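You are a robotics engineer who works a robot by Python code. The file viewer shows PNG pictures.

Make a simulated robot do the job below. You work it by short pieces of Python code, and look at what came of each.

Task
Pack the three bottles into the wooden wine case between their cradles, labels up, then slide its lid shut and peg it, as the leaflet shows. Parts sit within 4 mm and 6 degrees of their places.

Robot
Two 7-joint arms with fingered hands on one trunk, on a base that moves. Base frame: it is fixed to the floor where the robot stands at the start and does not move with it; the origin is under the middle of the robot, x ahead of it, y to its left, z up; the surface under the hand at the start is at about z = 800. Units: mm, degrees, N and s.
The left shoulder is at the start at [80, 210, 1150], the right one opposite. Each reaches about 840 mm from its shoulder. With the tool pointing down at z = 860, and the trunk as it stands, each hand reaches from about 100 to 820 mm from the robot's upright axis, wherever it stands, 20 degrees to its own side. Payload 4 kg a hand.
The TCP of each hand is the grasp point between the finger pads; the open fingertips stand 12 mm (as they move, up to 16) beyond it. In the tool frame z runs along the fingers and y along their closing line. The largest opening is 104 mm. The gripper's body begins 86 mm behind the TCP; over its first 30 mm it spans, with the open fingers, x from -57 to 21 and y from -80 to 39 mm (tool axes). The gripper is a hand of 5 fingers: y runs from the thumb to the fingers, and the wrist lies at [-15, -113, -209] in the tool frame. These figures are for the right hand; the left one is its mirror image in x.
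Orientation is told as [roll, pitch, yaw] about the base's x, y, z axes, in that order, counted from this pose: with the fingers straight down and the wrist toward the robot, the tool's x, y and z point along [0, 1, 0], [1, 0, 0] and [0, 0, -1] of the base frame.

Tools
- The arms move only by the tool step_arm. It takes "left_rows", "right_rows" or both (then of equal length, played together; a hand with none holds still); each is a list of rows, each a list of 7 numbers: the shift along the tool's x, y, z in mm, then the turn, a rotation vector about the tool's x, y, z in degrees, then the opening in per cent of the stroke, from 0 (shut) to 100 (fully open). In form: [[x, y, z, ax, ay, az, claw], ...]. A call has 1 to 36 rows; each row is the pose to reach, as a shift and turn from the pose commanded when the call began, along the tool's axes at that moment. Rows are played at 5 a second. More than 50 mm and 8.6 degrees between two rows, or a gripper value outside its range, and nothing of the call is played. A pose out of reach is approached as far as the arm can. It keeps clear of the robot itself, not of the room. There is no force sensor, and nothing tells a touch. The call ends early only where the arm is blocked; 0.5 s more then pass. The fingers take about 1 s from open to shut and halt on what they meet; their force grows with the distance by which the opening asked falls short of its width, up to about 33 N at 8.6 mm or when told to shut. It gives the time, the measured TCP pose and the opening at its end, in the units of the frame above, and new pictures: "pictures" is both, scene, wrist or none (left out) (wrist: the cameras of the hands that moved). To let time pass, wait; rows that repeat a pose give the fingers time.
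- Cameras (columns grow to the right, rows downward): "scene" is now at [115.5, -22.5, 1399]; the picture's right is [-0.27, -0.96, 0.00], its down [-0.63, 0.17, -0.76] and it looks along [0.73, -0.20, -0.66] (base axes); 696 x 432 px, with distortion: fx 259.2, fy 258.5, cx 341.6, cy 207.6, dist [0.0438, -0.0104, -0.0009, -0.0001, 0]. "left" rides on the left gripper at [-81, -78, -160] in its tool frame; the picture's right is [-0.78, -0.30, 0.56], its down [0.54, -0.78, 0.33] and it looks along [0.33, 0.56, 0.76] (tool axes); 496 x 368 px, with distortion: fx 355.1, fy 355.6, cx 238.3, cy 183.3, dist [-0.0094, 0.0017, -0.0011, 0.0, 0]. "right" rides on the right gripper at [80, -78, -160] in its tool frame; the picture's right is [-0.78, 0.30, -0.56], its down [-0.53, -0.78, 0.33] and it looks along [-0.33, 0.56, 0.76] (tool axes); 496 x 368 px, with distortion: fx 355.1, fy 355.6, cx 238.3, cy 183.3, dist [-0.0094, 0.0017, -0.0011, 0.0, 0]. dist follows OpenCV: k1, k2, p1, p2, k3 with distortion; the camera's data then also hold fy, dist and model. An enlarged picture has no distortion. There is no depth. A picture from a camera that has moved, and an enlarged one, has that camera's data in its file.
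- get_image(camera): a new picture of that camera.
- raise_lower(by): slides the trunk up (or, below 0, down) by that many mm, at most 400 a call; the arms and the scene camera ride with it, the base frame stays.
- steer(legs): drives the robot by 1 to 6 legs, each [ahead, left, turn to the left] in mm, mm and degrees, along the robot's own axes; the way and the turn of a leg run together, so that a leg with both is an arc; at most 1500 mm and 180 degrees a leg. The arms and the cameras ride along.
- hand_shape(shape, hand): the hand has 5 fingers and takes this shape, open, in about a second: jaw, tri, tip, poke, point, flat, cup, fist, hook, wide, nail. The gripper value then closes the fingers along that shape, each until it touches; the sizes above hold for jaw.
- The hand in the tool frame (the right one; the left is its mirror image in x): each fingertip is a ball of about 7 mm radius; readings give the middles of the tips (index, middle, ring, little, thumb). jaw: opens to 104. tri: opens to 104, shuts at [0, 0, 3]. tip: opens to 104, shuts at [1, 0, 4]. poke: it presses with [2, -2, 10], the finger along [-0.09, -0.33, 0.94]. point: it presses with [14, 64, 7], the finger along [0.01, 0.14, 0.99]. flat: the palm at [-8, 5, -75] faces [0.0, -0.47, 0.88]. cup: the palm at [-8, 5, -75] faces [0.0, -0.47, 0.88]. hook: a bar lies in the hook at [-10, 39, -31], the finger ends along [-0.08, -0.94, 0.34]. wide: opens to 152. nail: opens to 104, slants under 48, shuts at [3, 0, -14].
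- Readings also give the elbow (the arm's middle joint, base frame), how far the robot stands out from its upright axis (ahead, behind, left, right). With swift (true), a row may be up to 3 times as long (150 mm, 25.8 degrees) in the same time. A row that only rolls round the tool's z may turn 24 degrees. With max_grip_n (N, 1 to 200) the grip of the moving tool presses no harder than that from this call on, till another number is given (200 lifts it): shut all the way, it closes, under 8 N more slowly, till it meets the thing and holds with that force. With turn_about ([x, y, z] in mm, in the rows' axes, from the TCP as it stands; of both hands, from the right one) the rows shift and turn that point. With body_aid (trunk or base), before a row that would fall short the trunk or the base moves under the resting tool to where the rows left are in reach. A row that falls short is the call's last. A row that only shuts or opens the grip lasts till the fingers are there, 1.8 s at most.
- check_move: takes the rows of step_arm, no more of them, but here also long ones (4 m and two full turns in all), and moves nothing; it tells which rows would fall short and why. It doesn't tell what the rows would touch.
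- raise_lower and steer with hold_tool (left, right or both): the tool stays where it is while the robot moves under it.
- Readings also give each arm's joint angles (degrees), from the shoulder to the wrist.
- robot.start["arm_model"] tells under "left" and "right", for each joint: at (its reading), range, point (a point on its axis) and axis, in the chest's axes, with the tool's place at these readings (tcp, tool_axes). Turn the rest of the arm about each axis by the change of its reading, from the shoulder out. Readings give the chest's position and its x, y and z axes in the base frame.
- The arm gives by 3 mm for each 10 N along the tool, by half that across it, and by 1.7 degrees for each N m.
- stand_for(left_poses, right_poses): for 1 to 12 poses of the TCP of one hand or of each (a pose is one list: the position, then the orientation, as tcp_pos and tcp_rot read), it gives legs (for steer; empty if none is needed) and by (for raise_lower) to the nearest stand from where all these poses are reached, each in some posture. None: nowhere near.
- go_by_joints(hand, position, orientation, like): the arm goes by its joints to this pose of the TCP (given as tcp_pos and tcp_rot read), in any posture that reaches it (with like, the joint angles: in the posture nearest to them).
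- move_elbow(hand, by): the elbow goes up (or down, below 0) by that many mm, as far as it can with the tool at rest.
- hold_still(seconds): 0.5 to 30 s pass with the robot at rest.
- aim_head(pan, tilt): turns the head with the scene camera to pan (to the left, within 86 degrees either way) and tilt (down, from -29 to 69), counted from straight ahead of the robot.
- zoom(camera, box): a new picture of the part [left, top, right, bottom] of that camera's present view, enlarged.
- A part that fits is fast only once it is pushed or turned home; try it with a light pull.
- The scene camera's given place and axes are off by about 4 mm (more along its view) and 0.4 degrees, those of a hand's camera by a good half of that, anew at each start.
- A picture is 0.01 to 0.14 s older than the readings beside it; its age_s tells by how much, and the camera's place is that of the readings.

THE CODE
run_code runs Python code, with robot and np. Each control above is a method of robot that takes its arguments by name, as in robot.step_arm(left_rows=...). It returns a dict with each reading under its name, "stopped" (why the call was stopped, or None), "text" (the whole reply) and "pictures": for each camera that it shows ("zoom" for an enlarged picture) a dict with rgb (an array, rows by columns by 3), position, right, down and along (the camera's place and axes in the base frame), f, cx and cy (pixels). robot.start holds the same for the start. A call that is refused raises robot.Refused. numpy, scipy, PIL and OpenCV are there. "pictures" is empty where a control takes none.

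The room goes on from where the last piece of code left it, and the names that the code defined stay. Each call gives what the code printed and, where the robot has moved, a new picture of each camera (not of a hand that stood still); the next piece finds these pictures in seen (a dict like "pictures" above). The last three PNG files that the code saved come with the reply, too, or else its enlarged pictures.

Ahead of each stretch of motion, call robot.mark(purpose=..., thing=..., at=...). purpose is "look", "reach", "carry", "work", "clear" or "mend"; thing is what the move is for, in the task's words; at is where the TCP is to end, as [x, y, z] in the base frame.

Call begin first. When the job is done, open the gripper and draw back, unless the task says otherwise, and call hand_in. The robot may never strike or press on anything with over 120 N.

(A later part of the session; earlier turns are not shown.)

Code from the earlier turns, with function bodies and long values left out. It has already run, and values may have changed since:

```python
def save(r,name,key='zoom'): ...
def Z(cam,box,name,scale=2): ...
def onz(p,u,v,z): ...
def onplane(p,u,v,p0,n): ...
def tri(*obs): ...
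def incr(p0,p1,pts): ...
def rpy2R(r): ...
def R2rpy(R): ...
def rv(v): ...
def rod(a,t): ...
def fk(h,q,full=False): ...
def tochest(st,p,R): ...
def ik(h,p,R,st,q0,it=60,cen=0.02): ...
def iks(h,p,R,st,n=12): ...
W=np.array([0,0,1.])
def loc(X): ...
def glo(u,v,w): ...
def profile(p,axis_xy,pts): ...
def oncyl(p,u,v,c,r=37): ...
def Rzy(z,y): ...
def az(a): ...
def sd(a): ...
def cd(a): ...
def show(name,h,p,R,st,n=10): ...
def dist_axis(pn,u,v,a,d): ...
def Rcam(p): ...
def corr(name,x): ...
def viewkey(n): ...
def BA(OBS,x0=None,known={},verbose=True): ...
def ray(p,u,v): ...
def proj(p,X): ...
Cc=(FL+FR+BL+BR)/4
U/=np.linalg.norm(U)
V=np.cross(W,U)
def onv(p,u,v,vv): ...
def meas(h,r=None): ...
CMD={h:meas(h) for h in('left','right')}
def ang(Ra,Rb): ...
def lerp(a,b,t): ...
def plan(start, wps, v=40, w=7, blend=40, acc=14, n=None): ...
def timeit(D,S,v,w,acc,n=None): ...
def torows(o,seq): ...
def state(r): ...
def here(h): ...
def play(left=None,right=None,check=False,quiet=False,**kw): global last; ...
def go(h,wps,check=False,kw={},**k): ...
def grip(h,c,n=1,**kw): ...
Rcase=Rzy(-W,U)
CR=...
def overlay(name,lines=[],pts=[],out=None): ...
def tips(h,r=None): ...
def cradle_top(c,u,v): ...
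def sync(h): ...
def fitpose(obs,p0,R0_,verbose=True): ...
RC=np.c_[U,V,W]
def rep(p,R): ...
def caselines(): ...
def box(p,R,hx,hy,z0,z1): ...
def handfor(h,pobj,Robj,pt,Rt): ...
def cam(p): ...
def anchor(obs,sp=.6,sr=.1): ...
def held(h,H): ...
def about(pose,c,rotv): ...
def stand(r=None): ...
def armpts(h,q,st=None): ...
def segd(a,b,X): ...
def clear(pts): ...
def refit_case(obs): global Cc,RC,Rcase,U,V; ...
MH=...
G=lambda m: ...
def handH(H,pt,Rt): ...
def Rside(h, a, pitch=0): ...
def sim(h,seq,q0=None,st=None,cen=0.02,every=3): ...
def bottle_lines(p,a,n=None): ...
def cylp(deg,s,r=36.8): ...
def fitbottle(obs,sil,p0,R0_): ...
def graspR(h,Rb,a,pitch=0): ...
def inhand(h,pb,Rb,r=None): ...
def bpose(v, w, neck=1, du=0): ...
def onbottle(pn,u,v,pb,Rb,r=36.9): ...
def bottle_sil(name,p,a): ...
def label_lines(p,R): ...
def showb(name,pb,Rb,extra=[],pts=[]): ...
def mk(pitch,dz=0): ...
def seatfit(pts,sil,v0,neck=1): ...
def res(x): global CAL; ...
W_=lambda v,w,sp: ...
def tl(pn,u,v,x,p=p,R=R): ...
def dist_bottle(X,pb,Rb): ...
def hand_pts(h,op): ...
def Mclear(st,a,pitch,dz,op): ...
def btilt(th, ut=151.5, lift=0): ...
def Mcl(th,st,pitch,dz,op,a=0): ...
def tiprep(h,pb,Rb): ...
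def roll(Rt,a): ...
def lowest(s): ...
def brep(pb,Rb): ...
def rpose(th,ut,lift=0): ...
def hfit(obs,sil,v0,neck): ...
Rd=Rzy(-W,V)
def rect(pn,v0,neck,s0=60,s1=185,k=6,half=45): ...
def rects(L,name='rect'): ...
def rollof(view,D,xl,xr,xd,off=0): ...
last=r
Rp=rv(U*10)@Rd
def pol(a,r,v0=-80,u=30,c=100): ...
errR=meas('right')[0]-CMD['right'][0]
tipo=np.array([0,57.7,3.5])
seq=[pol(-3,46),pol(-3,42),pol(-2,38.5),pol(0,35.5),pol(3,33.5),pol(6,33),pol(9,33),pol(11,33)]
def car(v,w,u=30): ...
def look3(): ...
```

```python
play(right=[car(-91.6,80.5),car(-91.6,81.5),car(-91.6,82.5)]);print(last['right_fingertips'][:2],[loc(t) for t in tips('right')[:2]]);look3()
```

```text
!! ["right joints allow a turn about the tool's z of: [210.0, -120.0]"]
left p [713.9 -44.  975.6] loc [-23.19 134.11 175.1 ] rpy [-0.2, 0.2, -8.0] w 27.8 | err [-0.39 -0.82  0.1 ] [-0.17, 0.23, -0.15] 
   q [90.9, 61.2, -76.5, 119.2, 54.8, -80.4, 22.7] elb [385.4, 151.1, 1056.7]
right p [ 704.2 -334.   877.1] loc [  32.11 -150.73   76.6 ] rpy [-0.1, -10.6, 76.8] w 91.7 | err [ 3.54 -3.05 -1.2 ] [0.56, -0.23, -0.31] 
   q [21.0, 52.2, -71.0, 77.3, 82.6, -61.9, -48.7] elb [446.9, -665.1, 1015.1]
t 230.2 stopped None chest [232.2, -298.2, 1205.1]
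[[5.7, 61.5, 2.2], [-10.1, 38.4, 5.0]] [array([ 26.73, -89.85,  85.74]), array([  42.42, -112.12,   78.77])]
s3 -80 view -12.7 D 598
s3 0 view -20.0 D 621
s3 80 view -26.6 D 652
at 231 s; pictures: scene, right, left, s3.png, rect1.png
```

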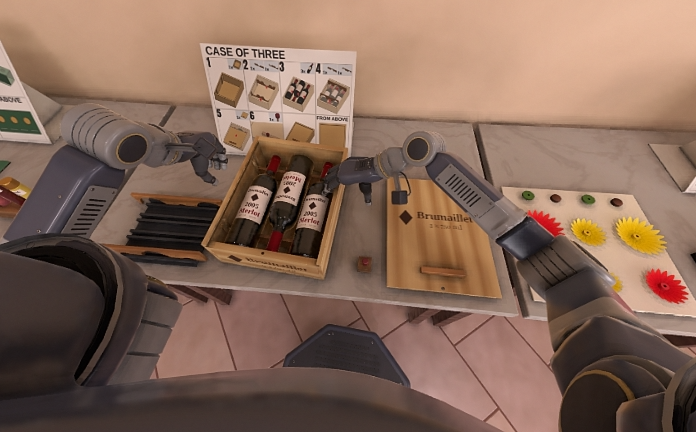

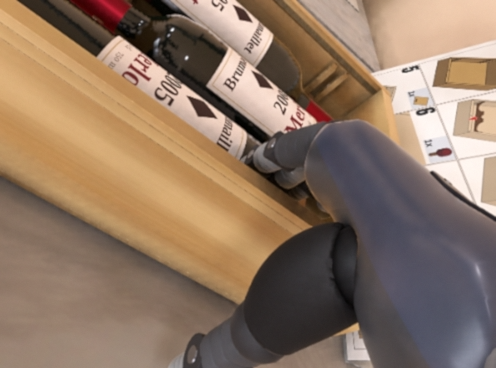

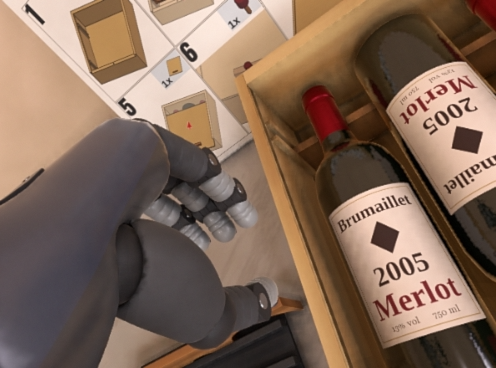

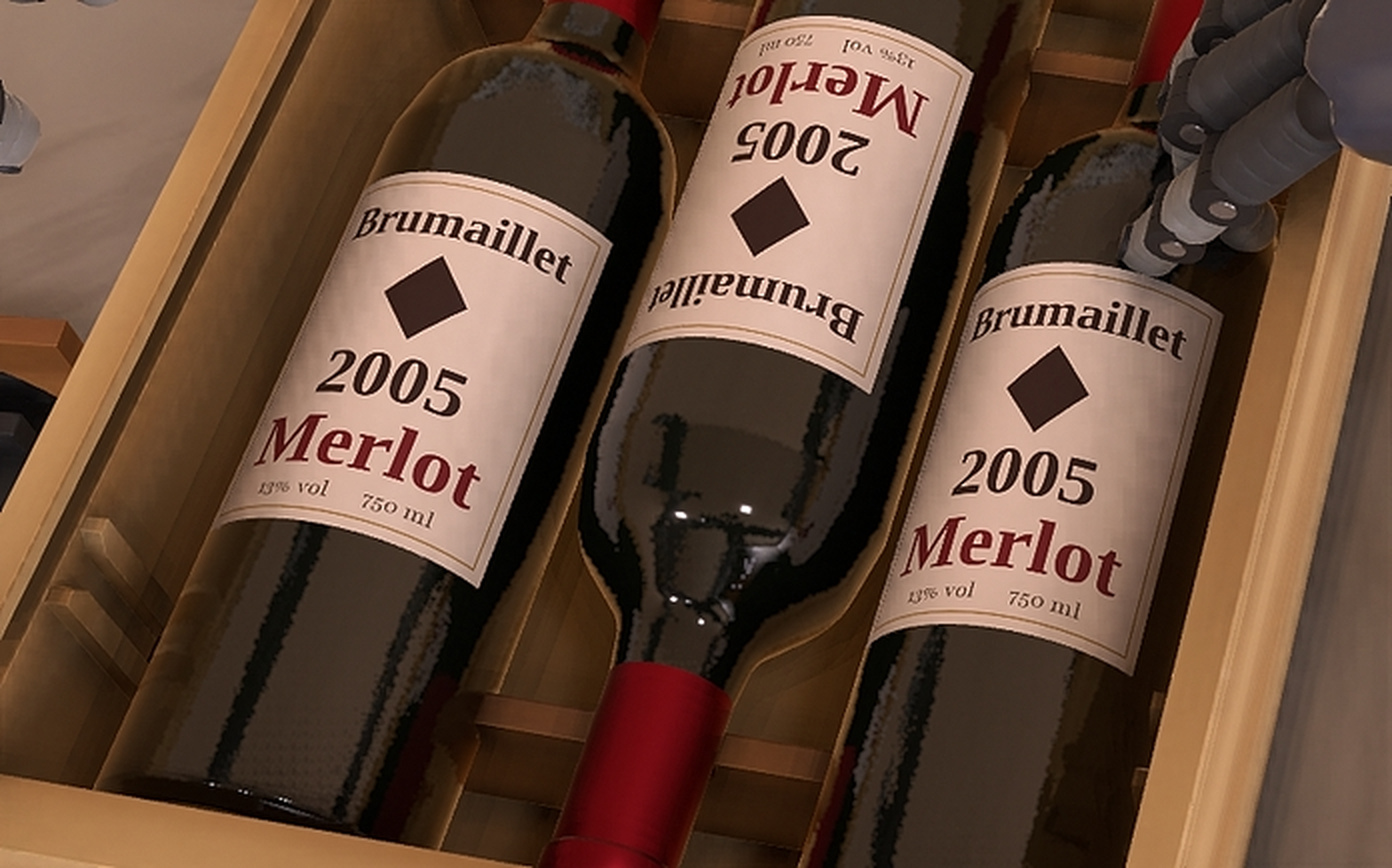

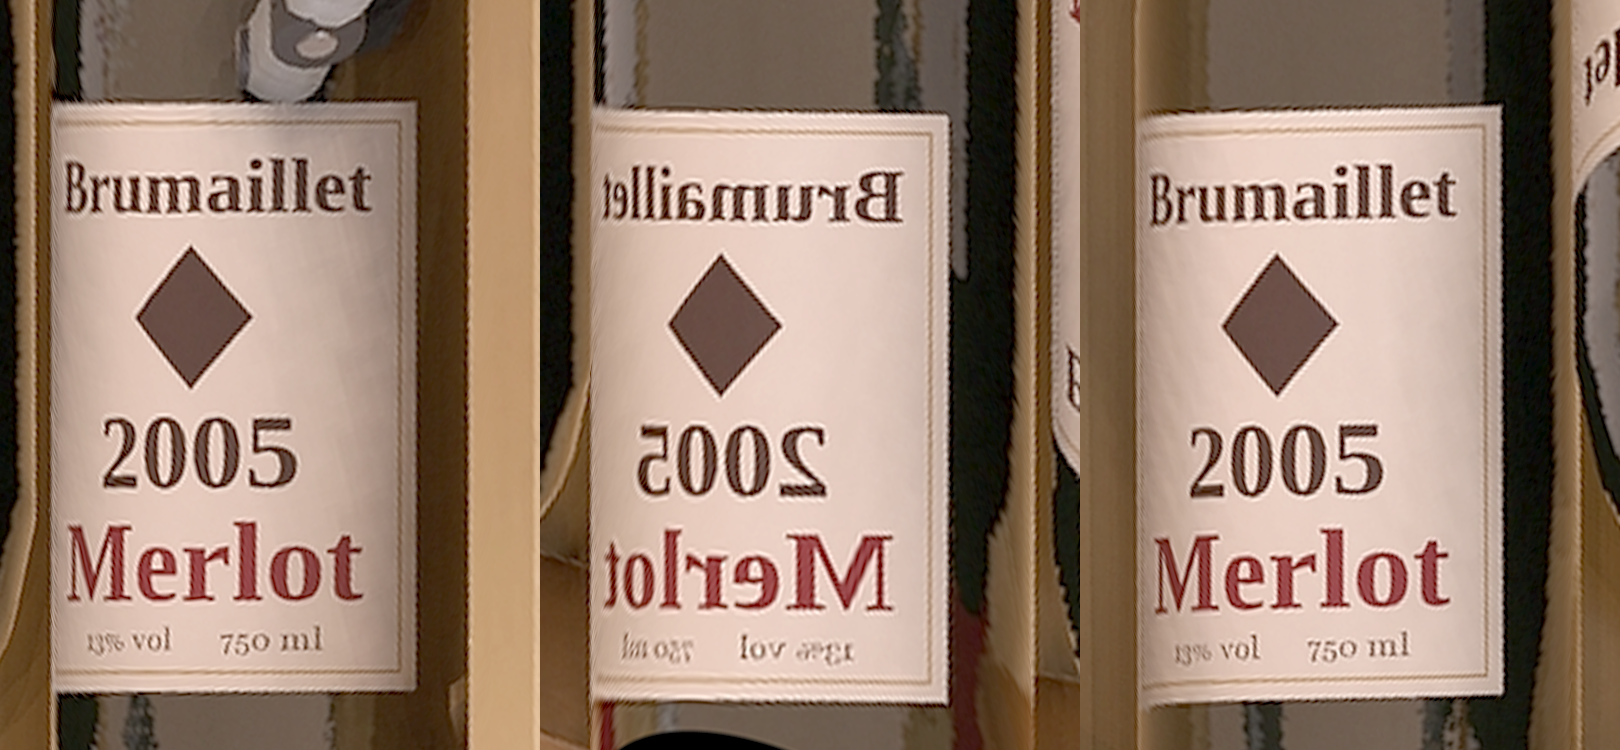

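```python
p0_,R0_=np.array([705.,-318.9,896.6]),rpy2R([-0.1,-10,76.8])
for nm,u,v,x in[('th tip',1163,528,0),('th IP cap',1153,505,8.5),('IP l',1117,490,0),('IP r',1191,490,0),('prox l',1112,435,0),('prox r',1188,440,0),('MCP l',1100,400,0),('MCP r',1192,395,0),('meta l',1047,330,0),('meta r',1187,325,0),('cmc l',1055,290,0),('cmc r',1183,292,0),('ix tip',668,428,6),('ix DIP',701,424,14),('ix PIP',744,380,15),('ix MCP',815,265,8),('mid DIP',655,342,-3),('mid PIP',674,274,-2)]:
    o,d=ray('s4',u,v);o=R0_.T@(o-p0_);d=R0_.T@d;print(nm,np.round(o+d*(x-o[0])/d[0],1))
Z('right',[150,190,380,368],'r2');
```

```text
th tip [  0.  -60.3   2.1]
th IP cap [  8.5 -54.2 -18.5]
IP l [  0.  -46.7  -8.4]
IP r [  0.  -62.6 -15.8]
prox l [  0.  -40.8 -29. ]
prox r [  0.  -57.2 -34.4]
MCP l [  0.  -35.3 -40.7]
MCP r [  0.  -53.9 -50.9]
meta l [  0.  -19.1 -60.5]
meta r [  0.  -46.9 -74.3]
cmc l [  0.  -17.9 -74.5]
cmc r [  0.  -43.4 -84.6]
ix tip [ 6.  57.7  3.9]
ix DIP [ 14.   49.5 -13.1]
ix PIP [ 15.   41.8 -35.5]
ix MCP [  8.   32.3 -72.6]
mid DIP [ -3.   64.6 -15.5]
mid PIP [ -2.   62.4 -43.8]
at 232 s; pictures: r2.png
```

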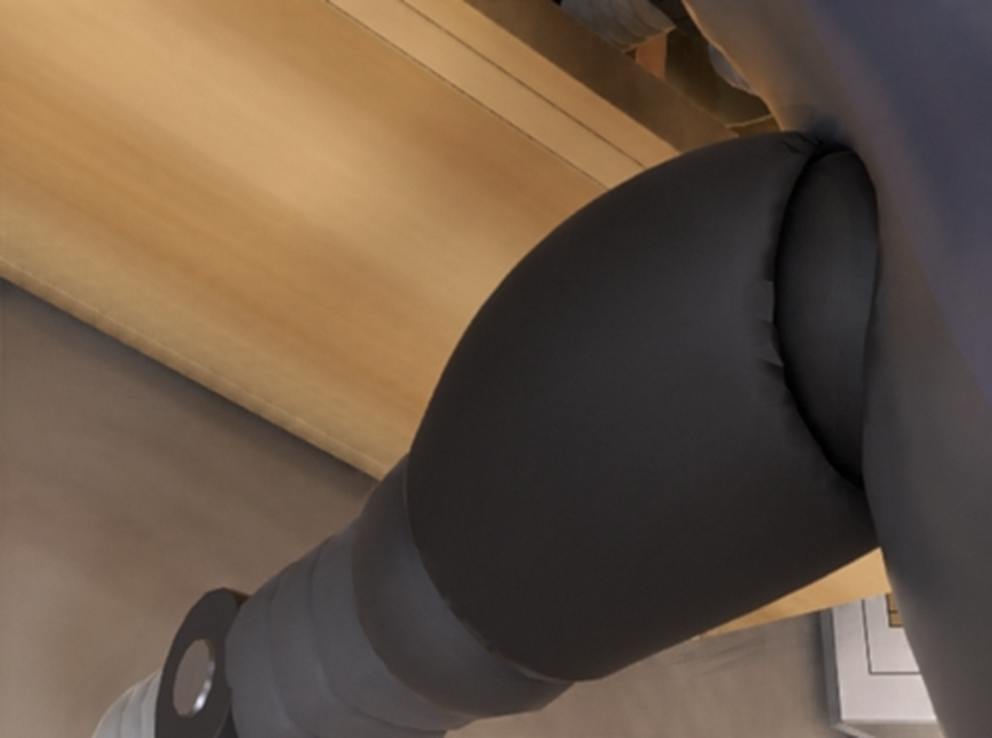

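```python
def chain(J,r,n=7):
    J=np.array(J,float);t=np.linspace(0,len(J)-1,n*(len(J)-1)+1);return np.c_[[np.interp(t,range(len(J)),J[:,k]) for k in range(3)]].T,np.interp(t,range(len(J)),r)
def openhand(h):
    L=[chain([(0,-59.5,2.3),(0,-54,-16),(1,-44.5,-46),(3,-33,-67),(5,-29,-82)],[7.3,8.8,10.5,15,15]),
       chain([(6,58,3),(6,50,-13),(7,42,-35),(8,30,-72)],[7.3,8.5,9.5,11]),chain([(-11,59,4),(-11,64,-15),(-11,62,-44),(-11,30,-75)],[7.3,8.5,9.5,11]),
       chain([(-28,60,0),(-28,60,-18),(-28,55,-44),(-28,27,-72)],[7.3,8.5,9.5,11]),chain([(-43,56,-18),(-43,48,-30),(-44,38,-46),(-45,20,-68)],[7.3,8.5,9.5,11]),
       chain([(-15,10,-88),(-15,-45,-125),(-15,-80,-170),(-15,-113,-209)],[30,36,42,48]),(np.array([[80,-78,-160.]]),np.array([22.]))]
    X=np.vstack([l[0] for l in L]);r=np.concatenate([l[1] for l in L])
    if h=='left': X[:,0]*=-1
    return X,r
def dbox(L,lo,hi):
    d=np.maximum(np.array(lo)-L,L-np.array(hi));return np.linalg.norm(np.maximum(d,0),axis=1)+np.minimum(d.max(1),0)
def obst(X,r,tgt):
    L=(X-Cc)@np.c_[U,V,W];o={}
    for nm,v,nk in(('R',-80,1),('M',0,-1),('L',80,1)):
        d=dist_bottle(X,*bpose(v,51,nk))-r;o[nm]=d[4:].min() if nm==tgt else d.min()
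    o['crad']=(dbox(L,(-107.7,-123,0),(-99.7,123,52.5))-r).min();o['front']=(dbox(L,(-170.4,-133,0),(-154.9,133,97.3))-r).min()
    o['side']=min((dbox(L,(-170,a,0),(170,b,110.2))-r).min() for a,b in((-133,-122.8),(122.8,133)));o['floor']=(L[:,2]-8-r).min()
    return o
TT=np.array([0,-59.5,2.3])
def thumbR(sg,pitch,lean,yaw):   # sg=+1: bottle on the right, hand leans left
    return rv(-U*lean*sg)@rv(-W*yaw*sg)@rv(-V*pitch)@Rcase
def tpose(sg,Rt,u,beta,r=43.7): return glo(u,-80*sg+sg*r*cd(beta),51+r*sd(beta))-Rt@TT
X0,r0=openhand('right');best=[]
for u in(-80,-84,-88,-120,-124,-128):
  for pitch in(30,35,40,45):
    for lean in(12,16,20,24):
      for yaw in(-20,0,15,30):
        Rt=thumbR(1,pitch,lean,yaw);m=99
        for beta,rr in((-26,46.5),(-18,43)):
            o=obst(X0@Rt.T+tpose(1,Rt,u,beta,rr),r0,'R');o['R']+=2.5;k=min(o,key=o.get)
            if o[k]<m: m,kk,oo=o[k],k,o
        best.append((round(m,1),kk,u,pitch,lean,yaw,{a:round(b) for a,b in oo.items()}))
best.sort(key=lambda x:-x[0])
for b in best[:14]: print(b)
```

```text
(np.float64(2.3), 'R', -80, 30, 16, 15, {'R': 2, 'M': 7, 'L': 28, 'crad': 7, 'front': 16, 'side': 15, 'floor': 22})
(np.float64(2.3), 'R', -120, 30, 16, 15, {'R': 2, 'M': 8, 'L': 44, 'crad': 5, 'front': 11, 'side': 22, 'floor': 22})
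(np.float64(2.3), 'front', -120, 35, 16, 15, {'R': 4, 'M': 4, 'L': 42, 'crad': 5, 'front': 2, 'side': 22, 'floor': 15})
(np.float64(2.3), 'R', -124, 30, 16, 15, {'R': 2, 'M': 8, 'L': 47, 'crad': 9, 'front': 7, 'side': 24, 'floor': 22})
(np.float64(2.2), 'R', -80, 30, 12, 30, {'R': 2, 'M': 7, 'L': 35, 'crad': 7, 'front': 20, 'side': 15, 'floor': 22})
(np.float64(2.2), 'R', -120, 30, 12, 30, {'R': 2, 'M': 9, 'L': 37, 'crad': 5, 'front': 13, 'side': 15, 'floor': 22})
(np.float64(2.2), 'M', -120, 30, 20, 15, {'R': 5, 'M': 2, 'L': 34, 'crad': 5, 'front': 8, 'side': 10, 'floor': 15})
(np.float64(2.2), 'R', -124, 30, 12, 30, {'R': 2, 'M': 9, 'L': 38, 'crad': 9, 'front': 9, 'side': 15, 'floor': 22})
(np.float64(2.2), 'M', -124, 30, 20, 15, {'R': 5, 'M': 2, 'L': 37, 'crad': 9, 'front': 5, 'side': 13, 'floor': 15})
(np.float64(2.2), 'R', -128, 30, 12, 30, {'R': 2, 'M': 9, 'L': 39, 'crad': 13, 'front': 5, 'side': 15, 'floor': 22})
(np.float64(1.9), 'crad', -84, 30, 12, 30, {'R': 4, 'M': 5, 'L': 28, 'crad': 2, 'front': 13, 'side': 9, 'floor': 15})
(np.float64(1.8), 'R', -80, 35, 12, 15, {'R': 2, 'M': 9, 'L': 29, 'crad': 5, 'front': 16, 'side': 20, 'floor': 22})
(np.float64(1.8), 'R', -120, 35, 12, 15, {'R': 2, 'M': 10, 'L': 51, 'crad': 5, 'front': 5, 'side': 32, 'floor': 22})
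(np.float64(1.6), 'R', -80, 30, 12, 15, {'R': 2, 'M': 8, 'L': 36, 'crad': 7, 'front': 23, 'side': 27, 'floor': 22})
at 232 s; pictures: none, as the robot has not moved
```

```python
p,R=CMD['right'];pe=glo(45,-165,160)
robot.mark(purpose='clear',thing='right-hand bottle in the case',at=pe.tolist())
play(right=plan(here('right'),[(p+W*22+V*2,R,100,12),(p+W*55,R,100,22),(pe,rv(-W*18)@Rd,100,25)],v=25,acc=8,blend=12));print(last['right_fingertips'])
x,y,hd=last['robot x, y, heading'];print(loc(np.array([x,y,800.])))
S1=glo(-600,-60,0);d=rv([0,0,-hd])@(S1-np.array([x,y,800.5]));print(S1,d)
robot.mark(purpose='reach',thing='upper cradles',at=(np.array(CR['A'])+W*120).tolist())
r=robot.steer(legs=[[d[0],d[1],0]]);last=r;sync('left');sync('right');print(r['text'])
```

```text
!! ["right joints allow a turn about the tool's z of: [190.0, -100.0]"]
left p [714.8 -44.6 975.7] loc [-22.18 133.73 175.2 ] rpy [-0.2, 0.3, -8.0] w 27.8 | err [ 0.51 -1.42  0.2 ] [-0.16, 0.32, -0.15] 
   q [90.9, 61.2, -76.5, 119.3, 54.8, -80.4, 22.7] elb [384.7, 150.5, 1057.5]
right p [ 715.8 -349.7  958.2] loc [  46.93 -163.44  157.7 ] rpy [0.0, -0.2, 58.8] w 100.9 | err [ 2.22  1.09 -2.3 ] [0.17, -0.1, -0.3] 
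   q [19.1, 66.9, -71.4, 86.0, 72.3, -68.9, -12.0] elb [484.8, -678.3, 1080.5]
t 233.6 stopped None chest [232.1, -298.9, 1204.2]
[[5.8, 57.9, 3.0], [-11.5, 58.7, 3.5], [-27.7, 59.6, -0.4], [-42.7, 55.5, -18.1], [0.2, -59.3, 1.8]]
[-439.76 -219.44   -0.5 ]
[ 108.31 -104.4   800.5 ] [-159.11  160.57    0.  ]
time: 235.8
left_tcp_pos: [597.1, 141.9, 975.8]
left_tcp_rot: [-0.3, 0.1, -8.5]
left_width: 27.8
left_shape: jaw
left_fingertips: [[-6.3, 21.1, 3.9], [11.1, 21.0, 4.0], [27.0, 21.8, 0.4], [41.2, 23.9, -12.2], [0.4, -21.9, 3.3]]
left_joint angles: [91.0, 61.2, -76.5, 119.3, 54.8, -80.4, 22.7]
left_elbow: [270.9, 336.1, 1052.5]
right_tcp_pos: [595.2, -166.1, 959.9]
right_tcp_rot: [-0.2, -0.2, 58.6]
right_width: 100.9
right_shape: jaw
right_fingertips: [[5.8, 57.9, 3.0], [-11.5, 58.7, 3.5], [-27.7, 59.6, -0.4], [-42.7, 55.5, -18.1], [0.2, -59.3, 1.8]]
right_joint angles: [19.1, 66.9, -71.5, 86.2, 72.0, -68.8, -12.0]
right_elbow: [363.6, -493.3, 1082.1]
trunk travel left (down, up): [-579.0, 261.0]
robot x, y, heading: [108.5, -114.6, -12.9]
stands out: [553.0, 270.0, 544.0, 388.0]
chest position: [113.0, -109.9, 1205.5]
chest axes: [[0.9752, -0.2214, -0.0015], [0.2214, 0.9752, -0.0017], [0.0018, 0.0013, 1.0]]
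head pan, tilt: [10.0, 58.0]
at 236 s; pictures: scene, right, left
```

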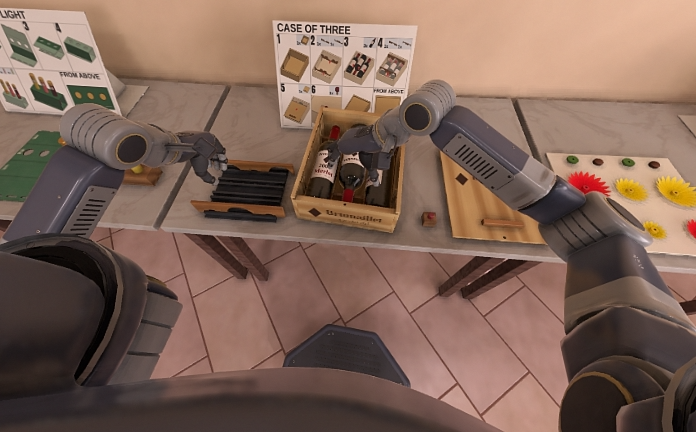

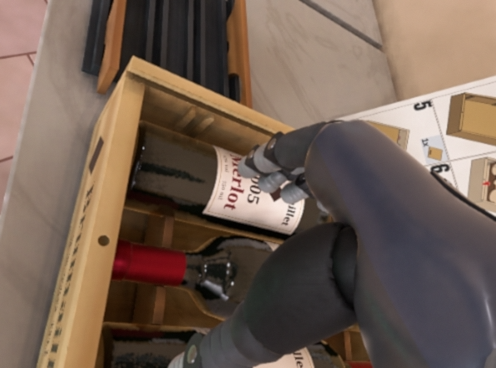

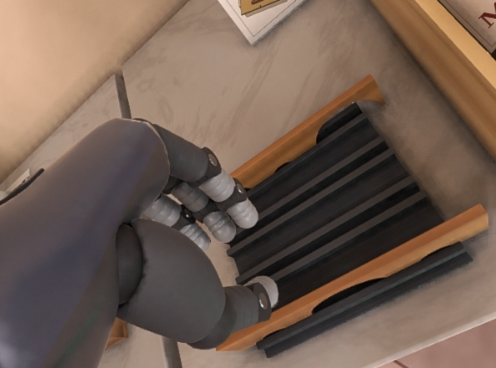

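```python
Z('scene',[280,100,420,240],'s1');Z('right',[0,0,496,368],'r1')
ex=lambda n:sum([bottle_sil(n,*(lambda b:(b[0],b[1][:,2]))(bpose(v,51,nk))) for v,nk in((80,1),(0,-1),(-80,1))],[])
for n in('s1','r1'): overlay(n,caselines()+ex(n),[G(MH) if callable(G) else glo(*MH)])
Rt=thumbR(1,30,17,15);UU=-81
pin=tpose(1,Rt,UU,-27,47);tdir=Rt@np.array([0,.31,-.95]);print(R2rpy(Rt),loc(pin),RC.T@tdir)
pre=pin+tdir*62
seq=plan(here('right'),[(pre+W*25,lerp(here('right'),(pre,Rt,0),.85)[1],100),(pre,Rt,100)],v=35,w=7)
sim('right',seq+plan((pre,Rt,100),[(pin,Rt,100)]))
for s in seq[::2]+plan((pre,Rt,100),[(pin,Rt,100)],v=10,acc=50): print({a:round(b) for a,b in obst(X0@s[1].T+s[0],r0,None).items()})
```

```text
[-19.66 -32.93 -17.56] [-32.34 -41.31  63.83] [-0.2   0.34  0.92]
0 [ 20.  67. -72.  87.  70. -68. -10.] e0 elb [ 363. -494. 1082.] clr 243
3 [ 21.  65. -77.  95.  47. -65.  14.] e0 elb [ 356. -496. 1074.] clr 234
6 [ 16.  60. -80.  98.  20. -73.  38.] e0 elb [ 360. -473. 1054.] clr 214
9 [  6.  55. -79.  93.  -3. -85.  55.] e0 elb [ 368. -429. 1033.] clr 189
12 [ -8.  49. -71.  79. -24. -95.  67.] e0 elb [ 362. -368. 1004.] clr 163
15 [-17.  42. -58.  72. -38. -94.  68.] e0 elb [ 335. -336.  975.] clr 142
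18 [-18.  34. -51.  67. -46. -85.  70.] e0 elb [ 302. -334.  951.] clr 96
{'R': 62, 'M': 73, 'L': 67, 'crad': 97, 'front': 56, 'side': 65, 'floor': 141}
{'R': 58, 'M': 69, 'L': 69, 'crad': 94, 'front': 53, 'side': 64, 'floor': 136}
{'R': 52, 'M': 67, 'L': 73, 'crad': 87, 'front': 48, 'side': 66, 'floor': 130}
{'R': 47, 'M': 67, 'L': 79, 'crad': 79, 'front': 45, 'side': 70, 'floor': 122}
{'R': 43, 'M': 67, 'L': 88, 'crad': 70, 'front': 45, 'side': 76, 'floor': 114}
{'R': 41, 'M': 54, 'L': 89, 'crad': 61, 'front': 50, 'side': 84, 'floor': 106}
{'R': 33, 'M': 32, 'L': 70, 'crad': 42, 'front': 51, 'side': 71, 'floor': 86}
{'R': 28, 'M': 18, 'L': 59, 'crad': 27, 'front': 48, 'side': 50, 'floor': 71}
{'R': 22, 'M': 13, 'L': 59, 'crad': 20, 'front': 48, 'side': 43, 'floor': 64}
{'R': 16, 'M': 8, 'L': 58, 'crad': 13, 'front': 47, 'side': 35, 'floor': 55}
{'R': 11, 'M': 6, 'L': 54, 'crad': 8, 'front': 39, 'side': 27, 'floor': 47}
{'R': 7, 'M': 5, 'L': 44, 'crad': 6, 'front': 30, 'side': 20, 'floor': 39}
{'R': 4, 'M': 5, 'L': 35, 'crad': 5, 'front': 22, 'side': 14, 'floor': 30}
{'R': 3, 'M': 4, 'L': 26, 'crad': 4, 'front': 14, 'side': 9, 'floor': 22}
{'R': 2, 'M': 3, 'L': 18, 'crad': 4, 'front': 6, 'side': 7, 'floor': 14}
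at 236 s; pictures: s1.png, r1.png
```

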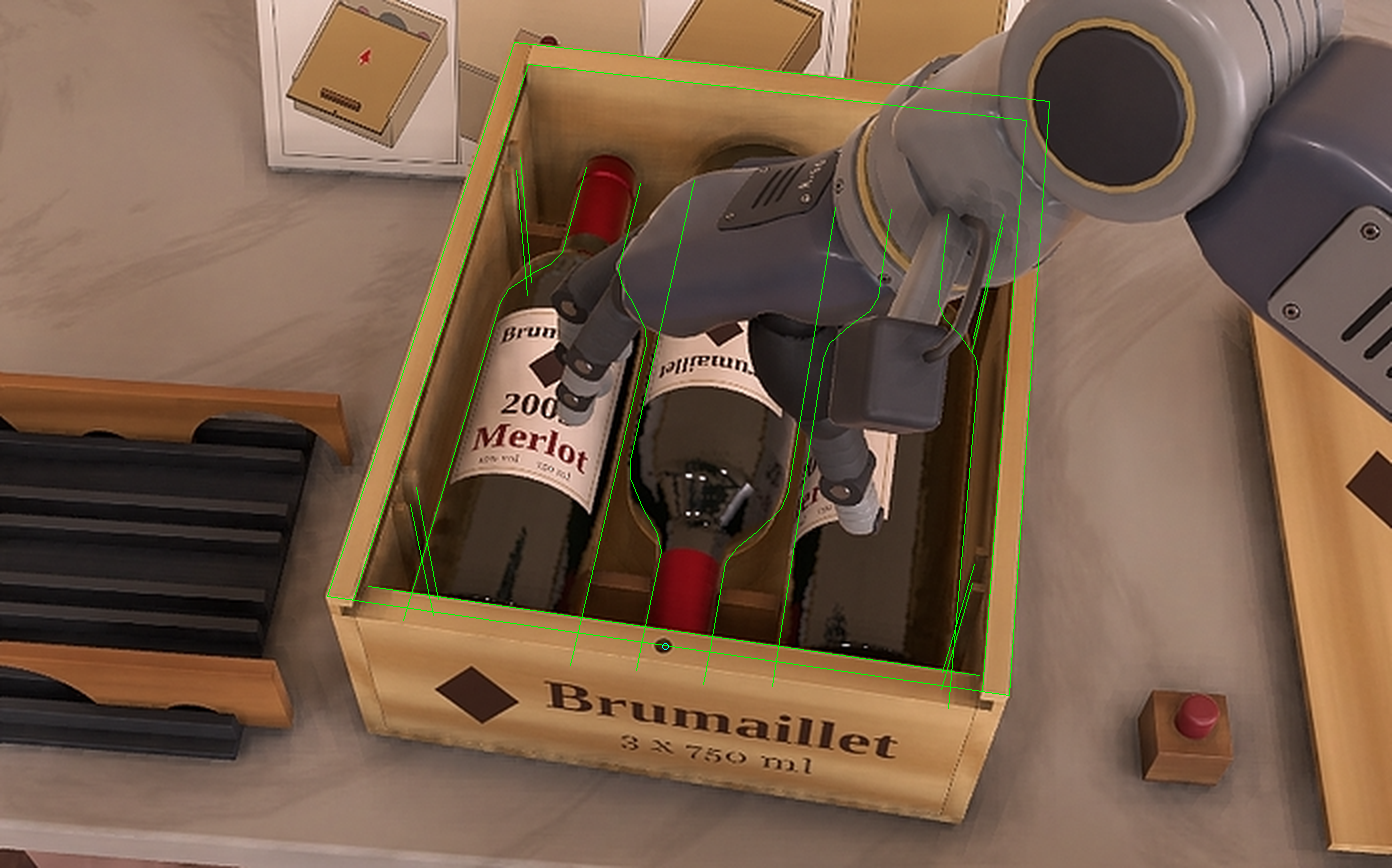

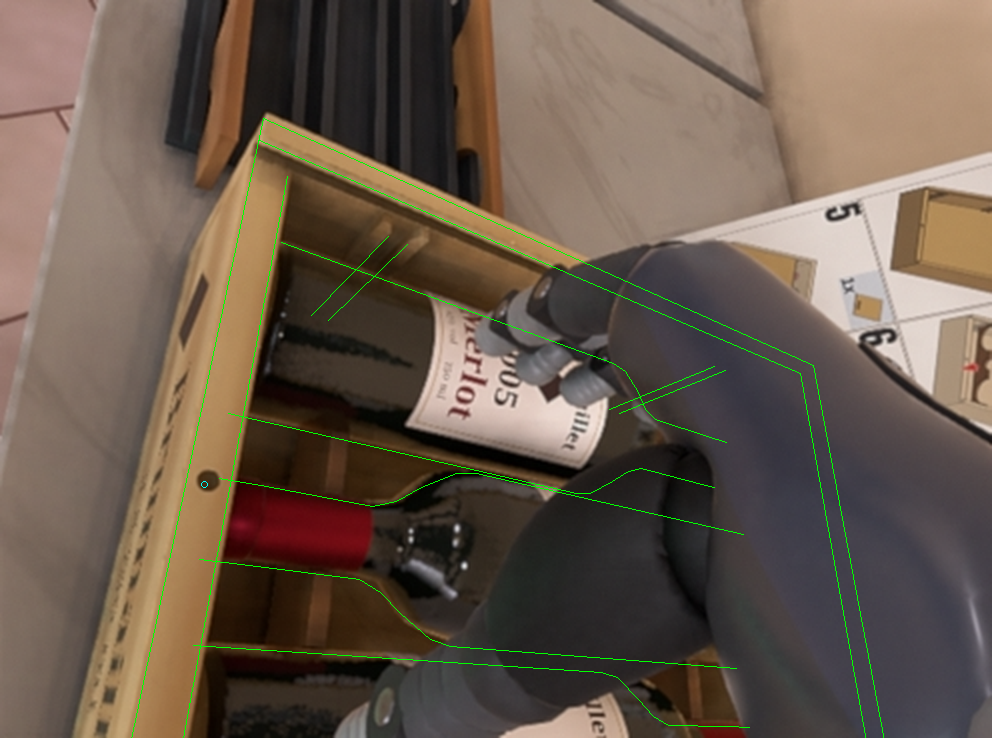

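```python
X=X0@Rt.T+pin;L=(X-Cc)@RC
for nm,d in(('front',dbox(L,(-170.4,-133,0),(-154.9,133,97.3))-r0),('side',dbox(L,(-170,-133,0),(170,-122.8,110.2))-r0),('sideL',dbox(L,(-170,122.8,0),(170,133,110.2))-r0),('M',dist_bottle(X,*bpose(0,51,-1))-r0),('R',dist_bottle(X,*bpose(-80,51,1))-r0),('L',dist_bottle(X,*bpose(80,51,1))-r0)):
    i=np.argsort(d)[:2];print(nm,[(X0[k].round().tolist(),L[k].round().tolist(),round(d[k],1)) for k in i])
best=[]
for u in(-82,-84,-86):
  for pitch in(24,27,30,33):
    for lean in(13,15,17,19):
      for yaw in(0,8,15,22,30):
        Rq=thumbR(1,pitch,lean,yaw);m=99
        for beta,rr in((-25,46.5),(-17,44)):
            o=obst(X0@Rq.T+tpose(1,Rq,u,beta,rr),r0,'R');o['R']+=3;o['front']-=4;o['crad']+=1;o['side']-=3;k=min(o,key=o.get)
            if o[k]<m: m,kk,oo=o[k],k,o
        best.append((round(m,1),kk,u,pitch,lean,yaw,{a:round(b) for a,b in oo.items()}))
best.sort(key=lambda x:-x[0])
for b in best[:8]: print(b)
```

```text
front [([80.0, -78.0, -160.0], [-154.0, 98.0, 125.0], np.float64(6.0)), ([-15.0, -50.0, -131.0], [-142.0, -2.0, 145.0], np.float64(12.4))]
side [([-43.0, 56.0, -18.0], [-5.0, -78.0, 121.0], np.float64(38.6)), ([-43.0, 55.0, -20.0], [-7.0, -77.0, 121.0], np.float64(39.3))]
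sideL [([80.0, -78.0, -160.0], [-154.0, 98.0, 125.0], np.float64(6.8)), ([-15.0, -94.0, -187.0], [-205.0, 22.0, 164.0], np.float64(75.5))]
M [([1.0, -49.0, -33.0], [-89.0, -25.0, 63.0], np.float64(3.2)), ([0.0, -50.0, -29.0], [-88.0, -27.0, 59.0], np.float64(3.4))]
R [([0.0, -57.0, -6.0], [-83.0, -35.0, 37.0], np.float64(2.2)), ([0.0, -56.0, -8.0], [-83.0, -34.0, 40.0], np.float64(2.2))]
L [([80.0, -78.0, -160.0], [-154.0, 98.0, 125.0], np.float64(18.2)), ([-15.0, -60.0, -144.0], [-156.0, 3.0, 149.0], np.float64(49.9))]
(np.float64(4.0), 'R', -82, 27, 17, 15, {'R': 4, 'M': 6, 'L': 31, 'crad': 7, 'front': 16, 'side': 13, 'floor': 23})
(np.float64(3.8), 'R', -82, 30, 15, 15, {'R': 4, 'M': 7, 'L': 30, 'crad': 6, 'front': 15, 'side': 15, 'floor': 23})
(np.float64(3.8), 'R', -82, 30, 17, 8, {'R': 4, 'M': 7, 'L': 31, 'crad': 6, 'front': 13, 'side': 18, 'floor': 23})
(np.float64(3.7), 'R', -82, 27, 15, 15, {'R': 4, 'M': 7, 'L': 35, 'crad': 7, 'front': 21, 'side': 19, 'floor': 23})
(np.float64(3.7), 'R', -82, 30, 13, 22, {'R': 4, 'M': 8, 'L': 34, 'crad': 6, 'front': 17, 'side': 14, 'floor': 23})
(np.float64(3.7), 'front', -82, 30, 17, 15, {'R': 5, 'M': 4, 'L': 20, 'crad': 4, 'front': 4, 'side': 5, 'floor': 16})
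(np.float64(3.7), 'R', -84, 27, 15, 15, {'R': 4, 'M': 8, 'L': 35, 'crad': 5, 'front': 21, 'side': 19, 'floor': 23})
(np.float64(3.7), 'crad', -84, 27, 17, 15, {'R': 5, 'M': 4, 'L': 25, 'crad': 4, 'front': 9, 'side': 8, 'floor': 16})
at 236 s; pictures: none, as the robot has not moved
```

```python
Rt=thumbR(1,28,15.5,12);UU=-83
pin=tpose(1,Rt,UU,-25,46.5);tdir=Rt@np.array([0,.31,-.95]);errR=np.array([2,.5,-2.])
pre=pin+tdir*42-errR
seq=plan(here('right'),[(pre+tdir*45+W*5,lerp(here('right'),(pre,Rt,0),.92)[1],100,35),(pre,Rt,100,16)],v=35,w=7.5,blend=25)
print(min(min(obst(X0@s[1].T+s[0]+errR,r0,None).values()) for s in seq),len(seq))
robot.mark(purpose='mend',thing='right-hand bottle in the case',at=pin.tolist())
play(right=seq);print(last['right_fingertips'][4],loc(tips('right')[4]))
Z('scene',[310,140,410,230],'s1');Z('right',[0,0,496,368],'r1')
for n in('s1','r1'): overlay(n,caselines()+ex(n),tips('right'))
```

```text
10.074134125479109 15
!! ["right joints allow a turn about the tool's z of: [90.0, -190.0]"]
left p [597.  140.4 976.5] loc [-178.32  287.75  176.  ] rpy [-0.2, 0.2, -8.5] w 27.8 | err [-0.1 -1.5  0.7] [0.11, 0.08, -0.0] 
   q [90.8, 61.3, -76.4, 119.3, 54.8, -80.4, 22.8] elb [270.1, 332.8, 1056.9]
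right p [ 661.6 -196.5  903.6] loc [-40.12 -26.22 103.1 ] rpy [-17.3, -30.3, -16.5] w 100.9 | err [ 1.96  1.99 -1.42] [0.18, -0.27, -0.04] 
   q [-6.6, 54.0, -82.4, 75.3, -15.2, -97.2, 79.7] elb [382.5, -381.2, 1028.3]
t 239.1 stopped None chest [113.7, -109.4, 1204.2]
[0.2, -59.3, 1.8] [-90.34 -23.41  71.65]
at 239 s; pictures: scene, right, s1.png, r1.png
```

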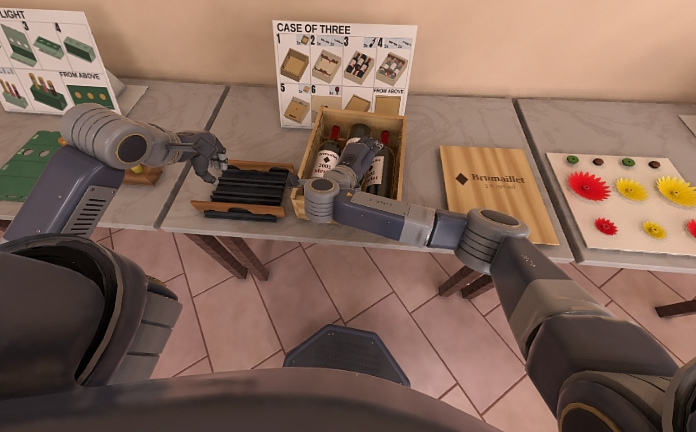

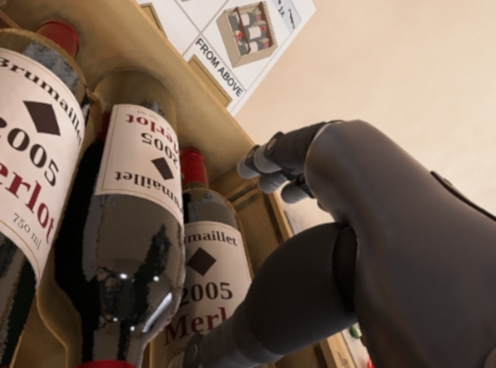

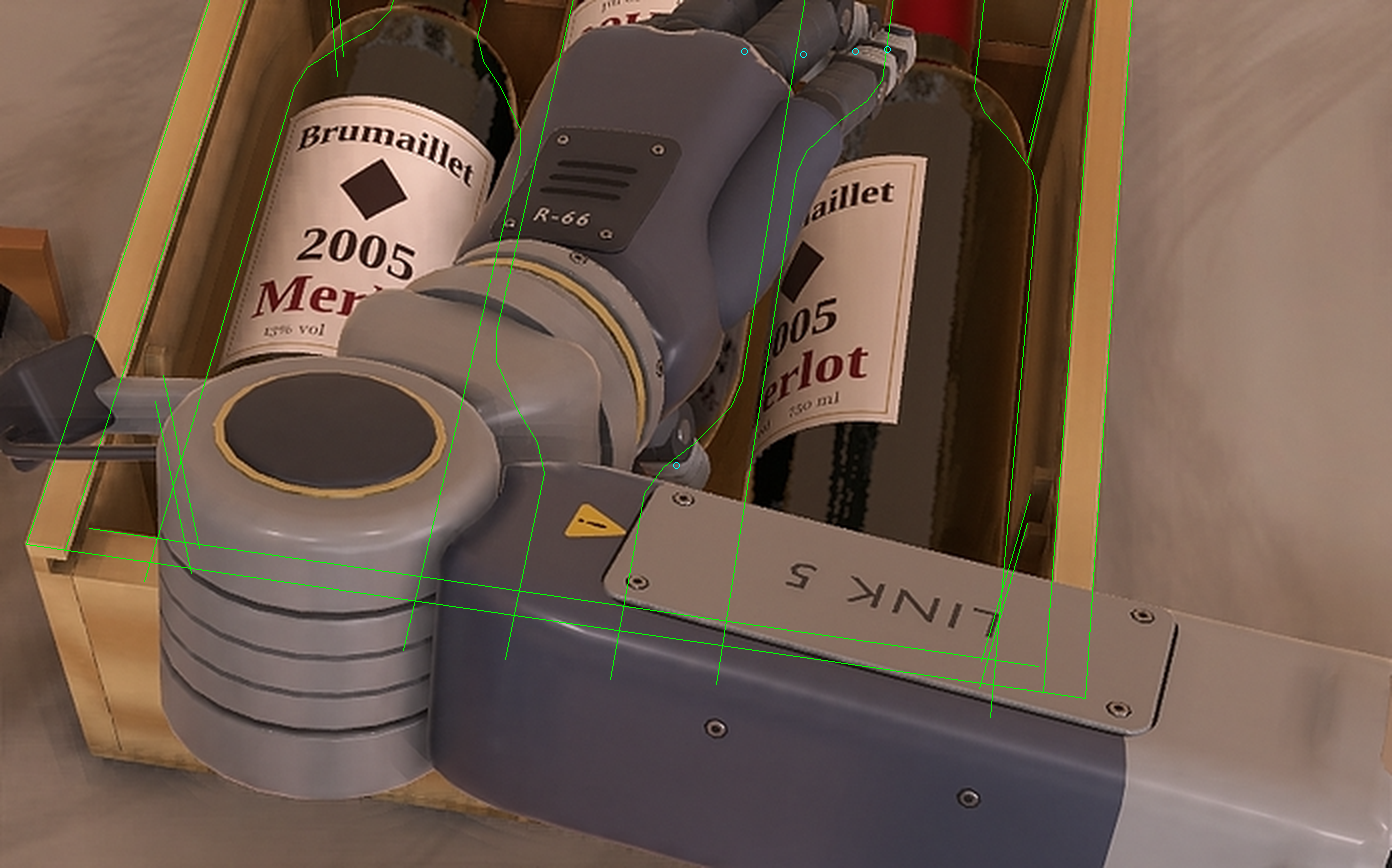

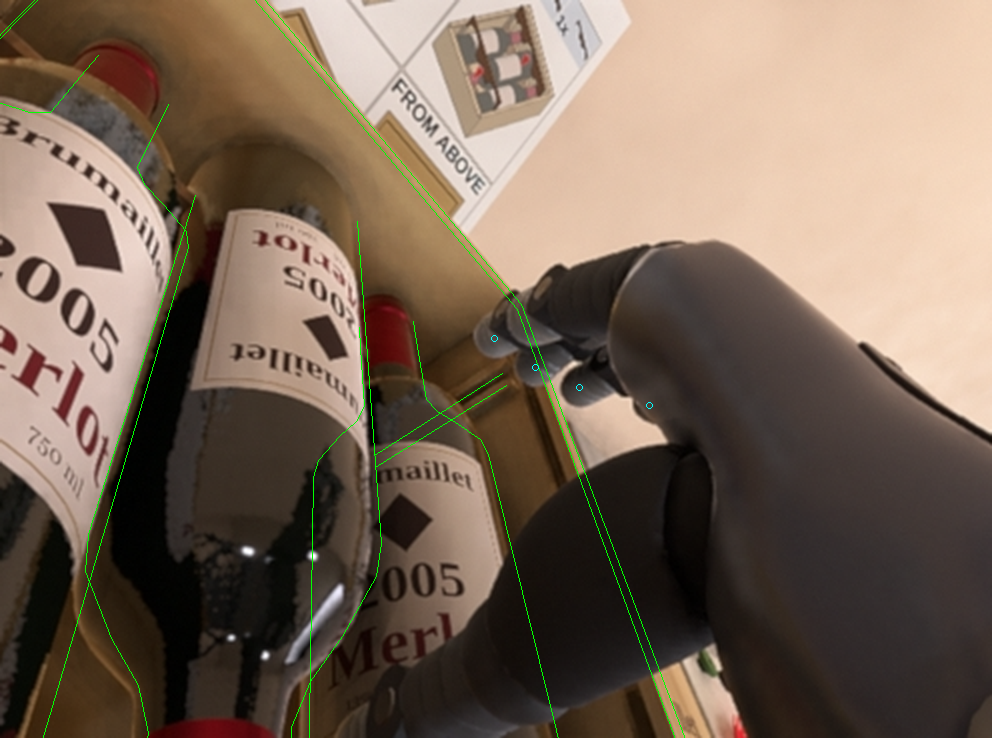

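```python
st=stand();q=np.array(last['right_joint angles'],float)
def armgeo(h,p,R,q0):
    q,e,pts=ik(h,p,R,st,q0,it=30,cen=0);pp,RR,pt,axs=fk(h,q,True);return q,pts,axs@rv([0,0,st[2]]).T
q1,pts,axs=armgeo('right',*meas('right'),q);print(loc(pts[5]),RC.T@axs[5])
circ=lambda c,a,r:[c+r*(np.cos(t)*np.cross(a,U)/np.linalg.norm(np.cross(a,U))+np.sin(t)*np.cross(a,np.cross(a,U))/np.linalg.norm(np.cross(a,U))) for t in np.linspace(0,6.29,30)]
overlay('s1',[circ(pts[5]+axs[5]*k,axs[5],33) for k in(-42,42)])
q2,pts,axs=armgeo('right',pin,Rt,q);print(loc(pts[5]),RC.T@axs[5],loc(pts[3]))
C_=np.array([x for k in(-45,45) for x in circ(pts[5]+axs[5]*k,axs[5],35)]);L=(C_-Cc)@RC;print(dbox(L,(-170.4,-133,0),(170,133,110)).min())
```

```text
[-237.73   34.14  222.09] [ 0.37 -0.01  0.93]
[-229.87   20.53  182.58] [0.39 0.05 0.92] [-283.24 -273.69  213.53]
47.960619609096675
at 239 s; pictures: s1.png
```

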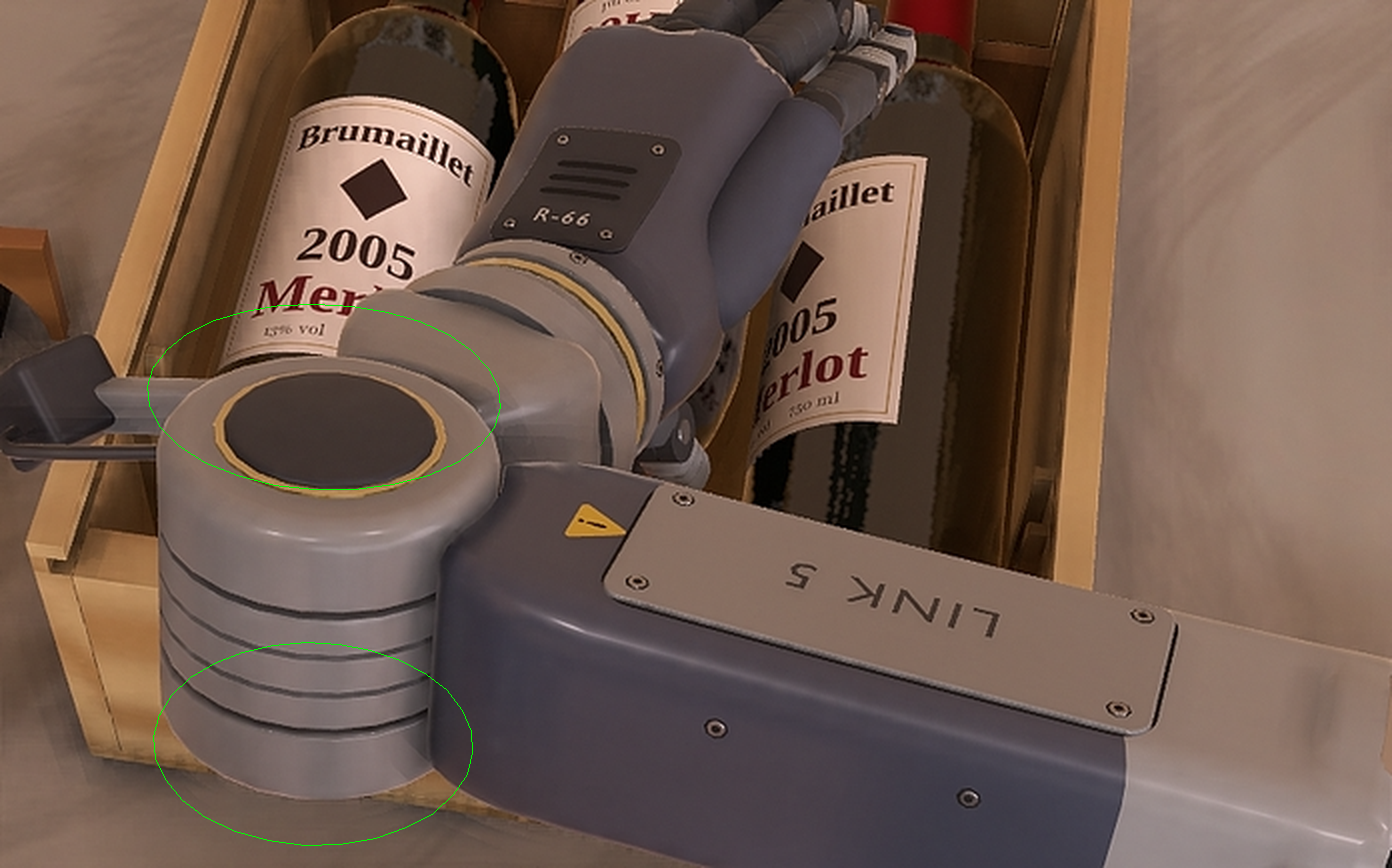

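```python
Z('scene',[310,140,410,230],'s0');i0,va,D=rect('s0',-80,1)
errR=meas('right')[0]-CMD['right'][0]
def tp(b,r): return (tpose(1,Rt,UU,b,r)-errR,Rt,100)
seq=plan(here('right'),[tp(-25,46.5)],v=12,acc=5)+[tp(-25.5,43.5),tp(-25,41),tp(-23,39.8),tp(-20.5,39.5),tp(-18,39.5)]
play(right=seq);print(last['right_fingertips'][4],loc(tips('right')[4]))
Z('scene',[310,140,410,230],'s1');rects([('s0',-80,1),('s1',-80,1)],'rect1')
```

```text
!! ["right joints allow a turn about the tool's z of: [90.0, -190.0]"]
left p [597.2 140.7 976.4] loc [-178.19  288.09  175.9 ] rpy [-0.2, 0.2, -8.5] w 27.8 | err [ 0.1 -1.2  0.6] [0.11, 0.08, -0.0] 
   q [90.8, 61.3, -76.4, 119.4, 54.8, -80.5, 22.9] elb [270.1, 332.8, 1056.9]
right p [ 664.8 -216.6  870.1] loc [-32.51 -45.09  69.6 ] rpy [-17.2, -30.3, -16.9] w 95.9 | err [ 2.04  1.6  -2.35] [0.26, -0.29, -0.39] 
   q [-3.3, 51.1, -85.5, 73.1, -17.1, -93.0, 83.0] elb [366.0, -389.3, 1017.5]
t 241.6 stopped None chest [113.9, -107.4, 1204.3]
[1.3, -59.9, 1.8] [-82.99 -40.86  37.56]
s0 -80 view 2.6 D 583
s1 -80 view 2.6 D 583
at 242 s; pictures: scene, right, s0.png, s1.png, rect1.png
```

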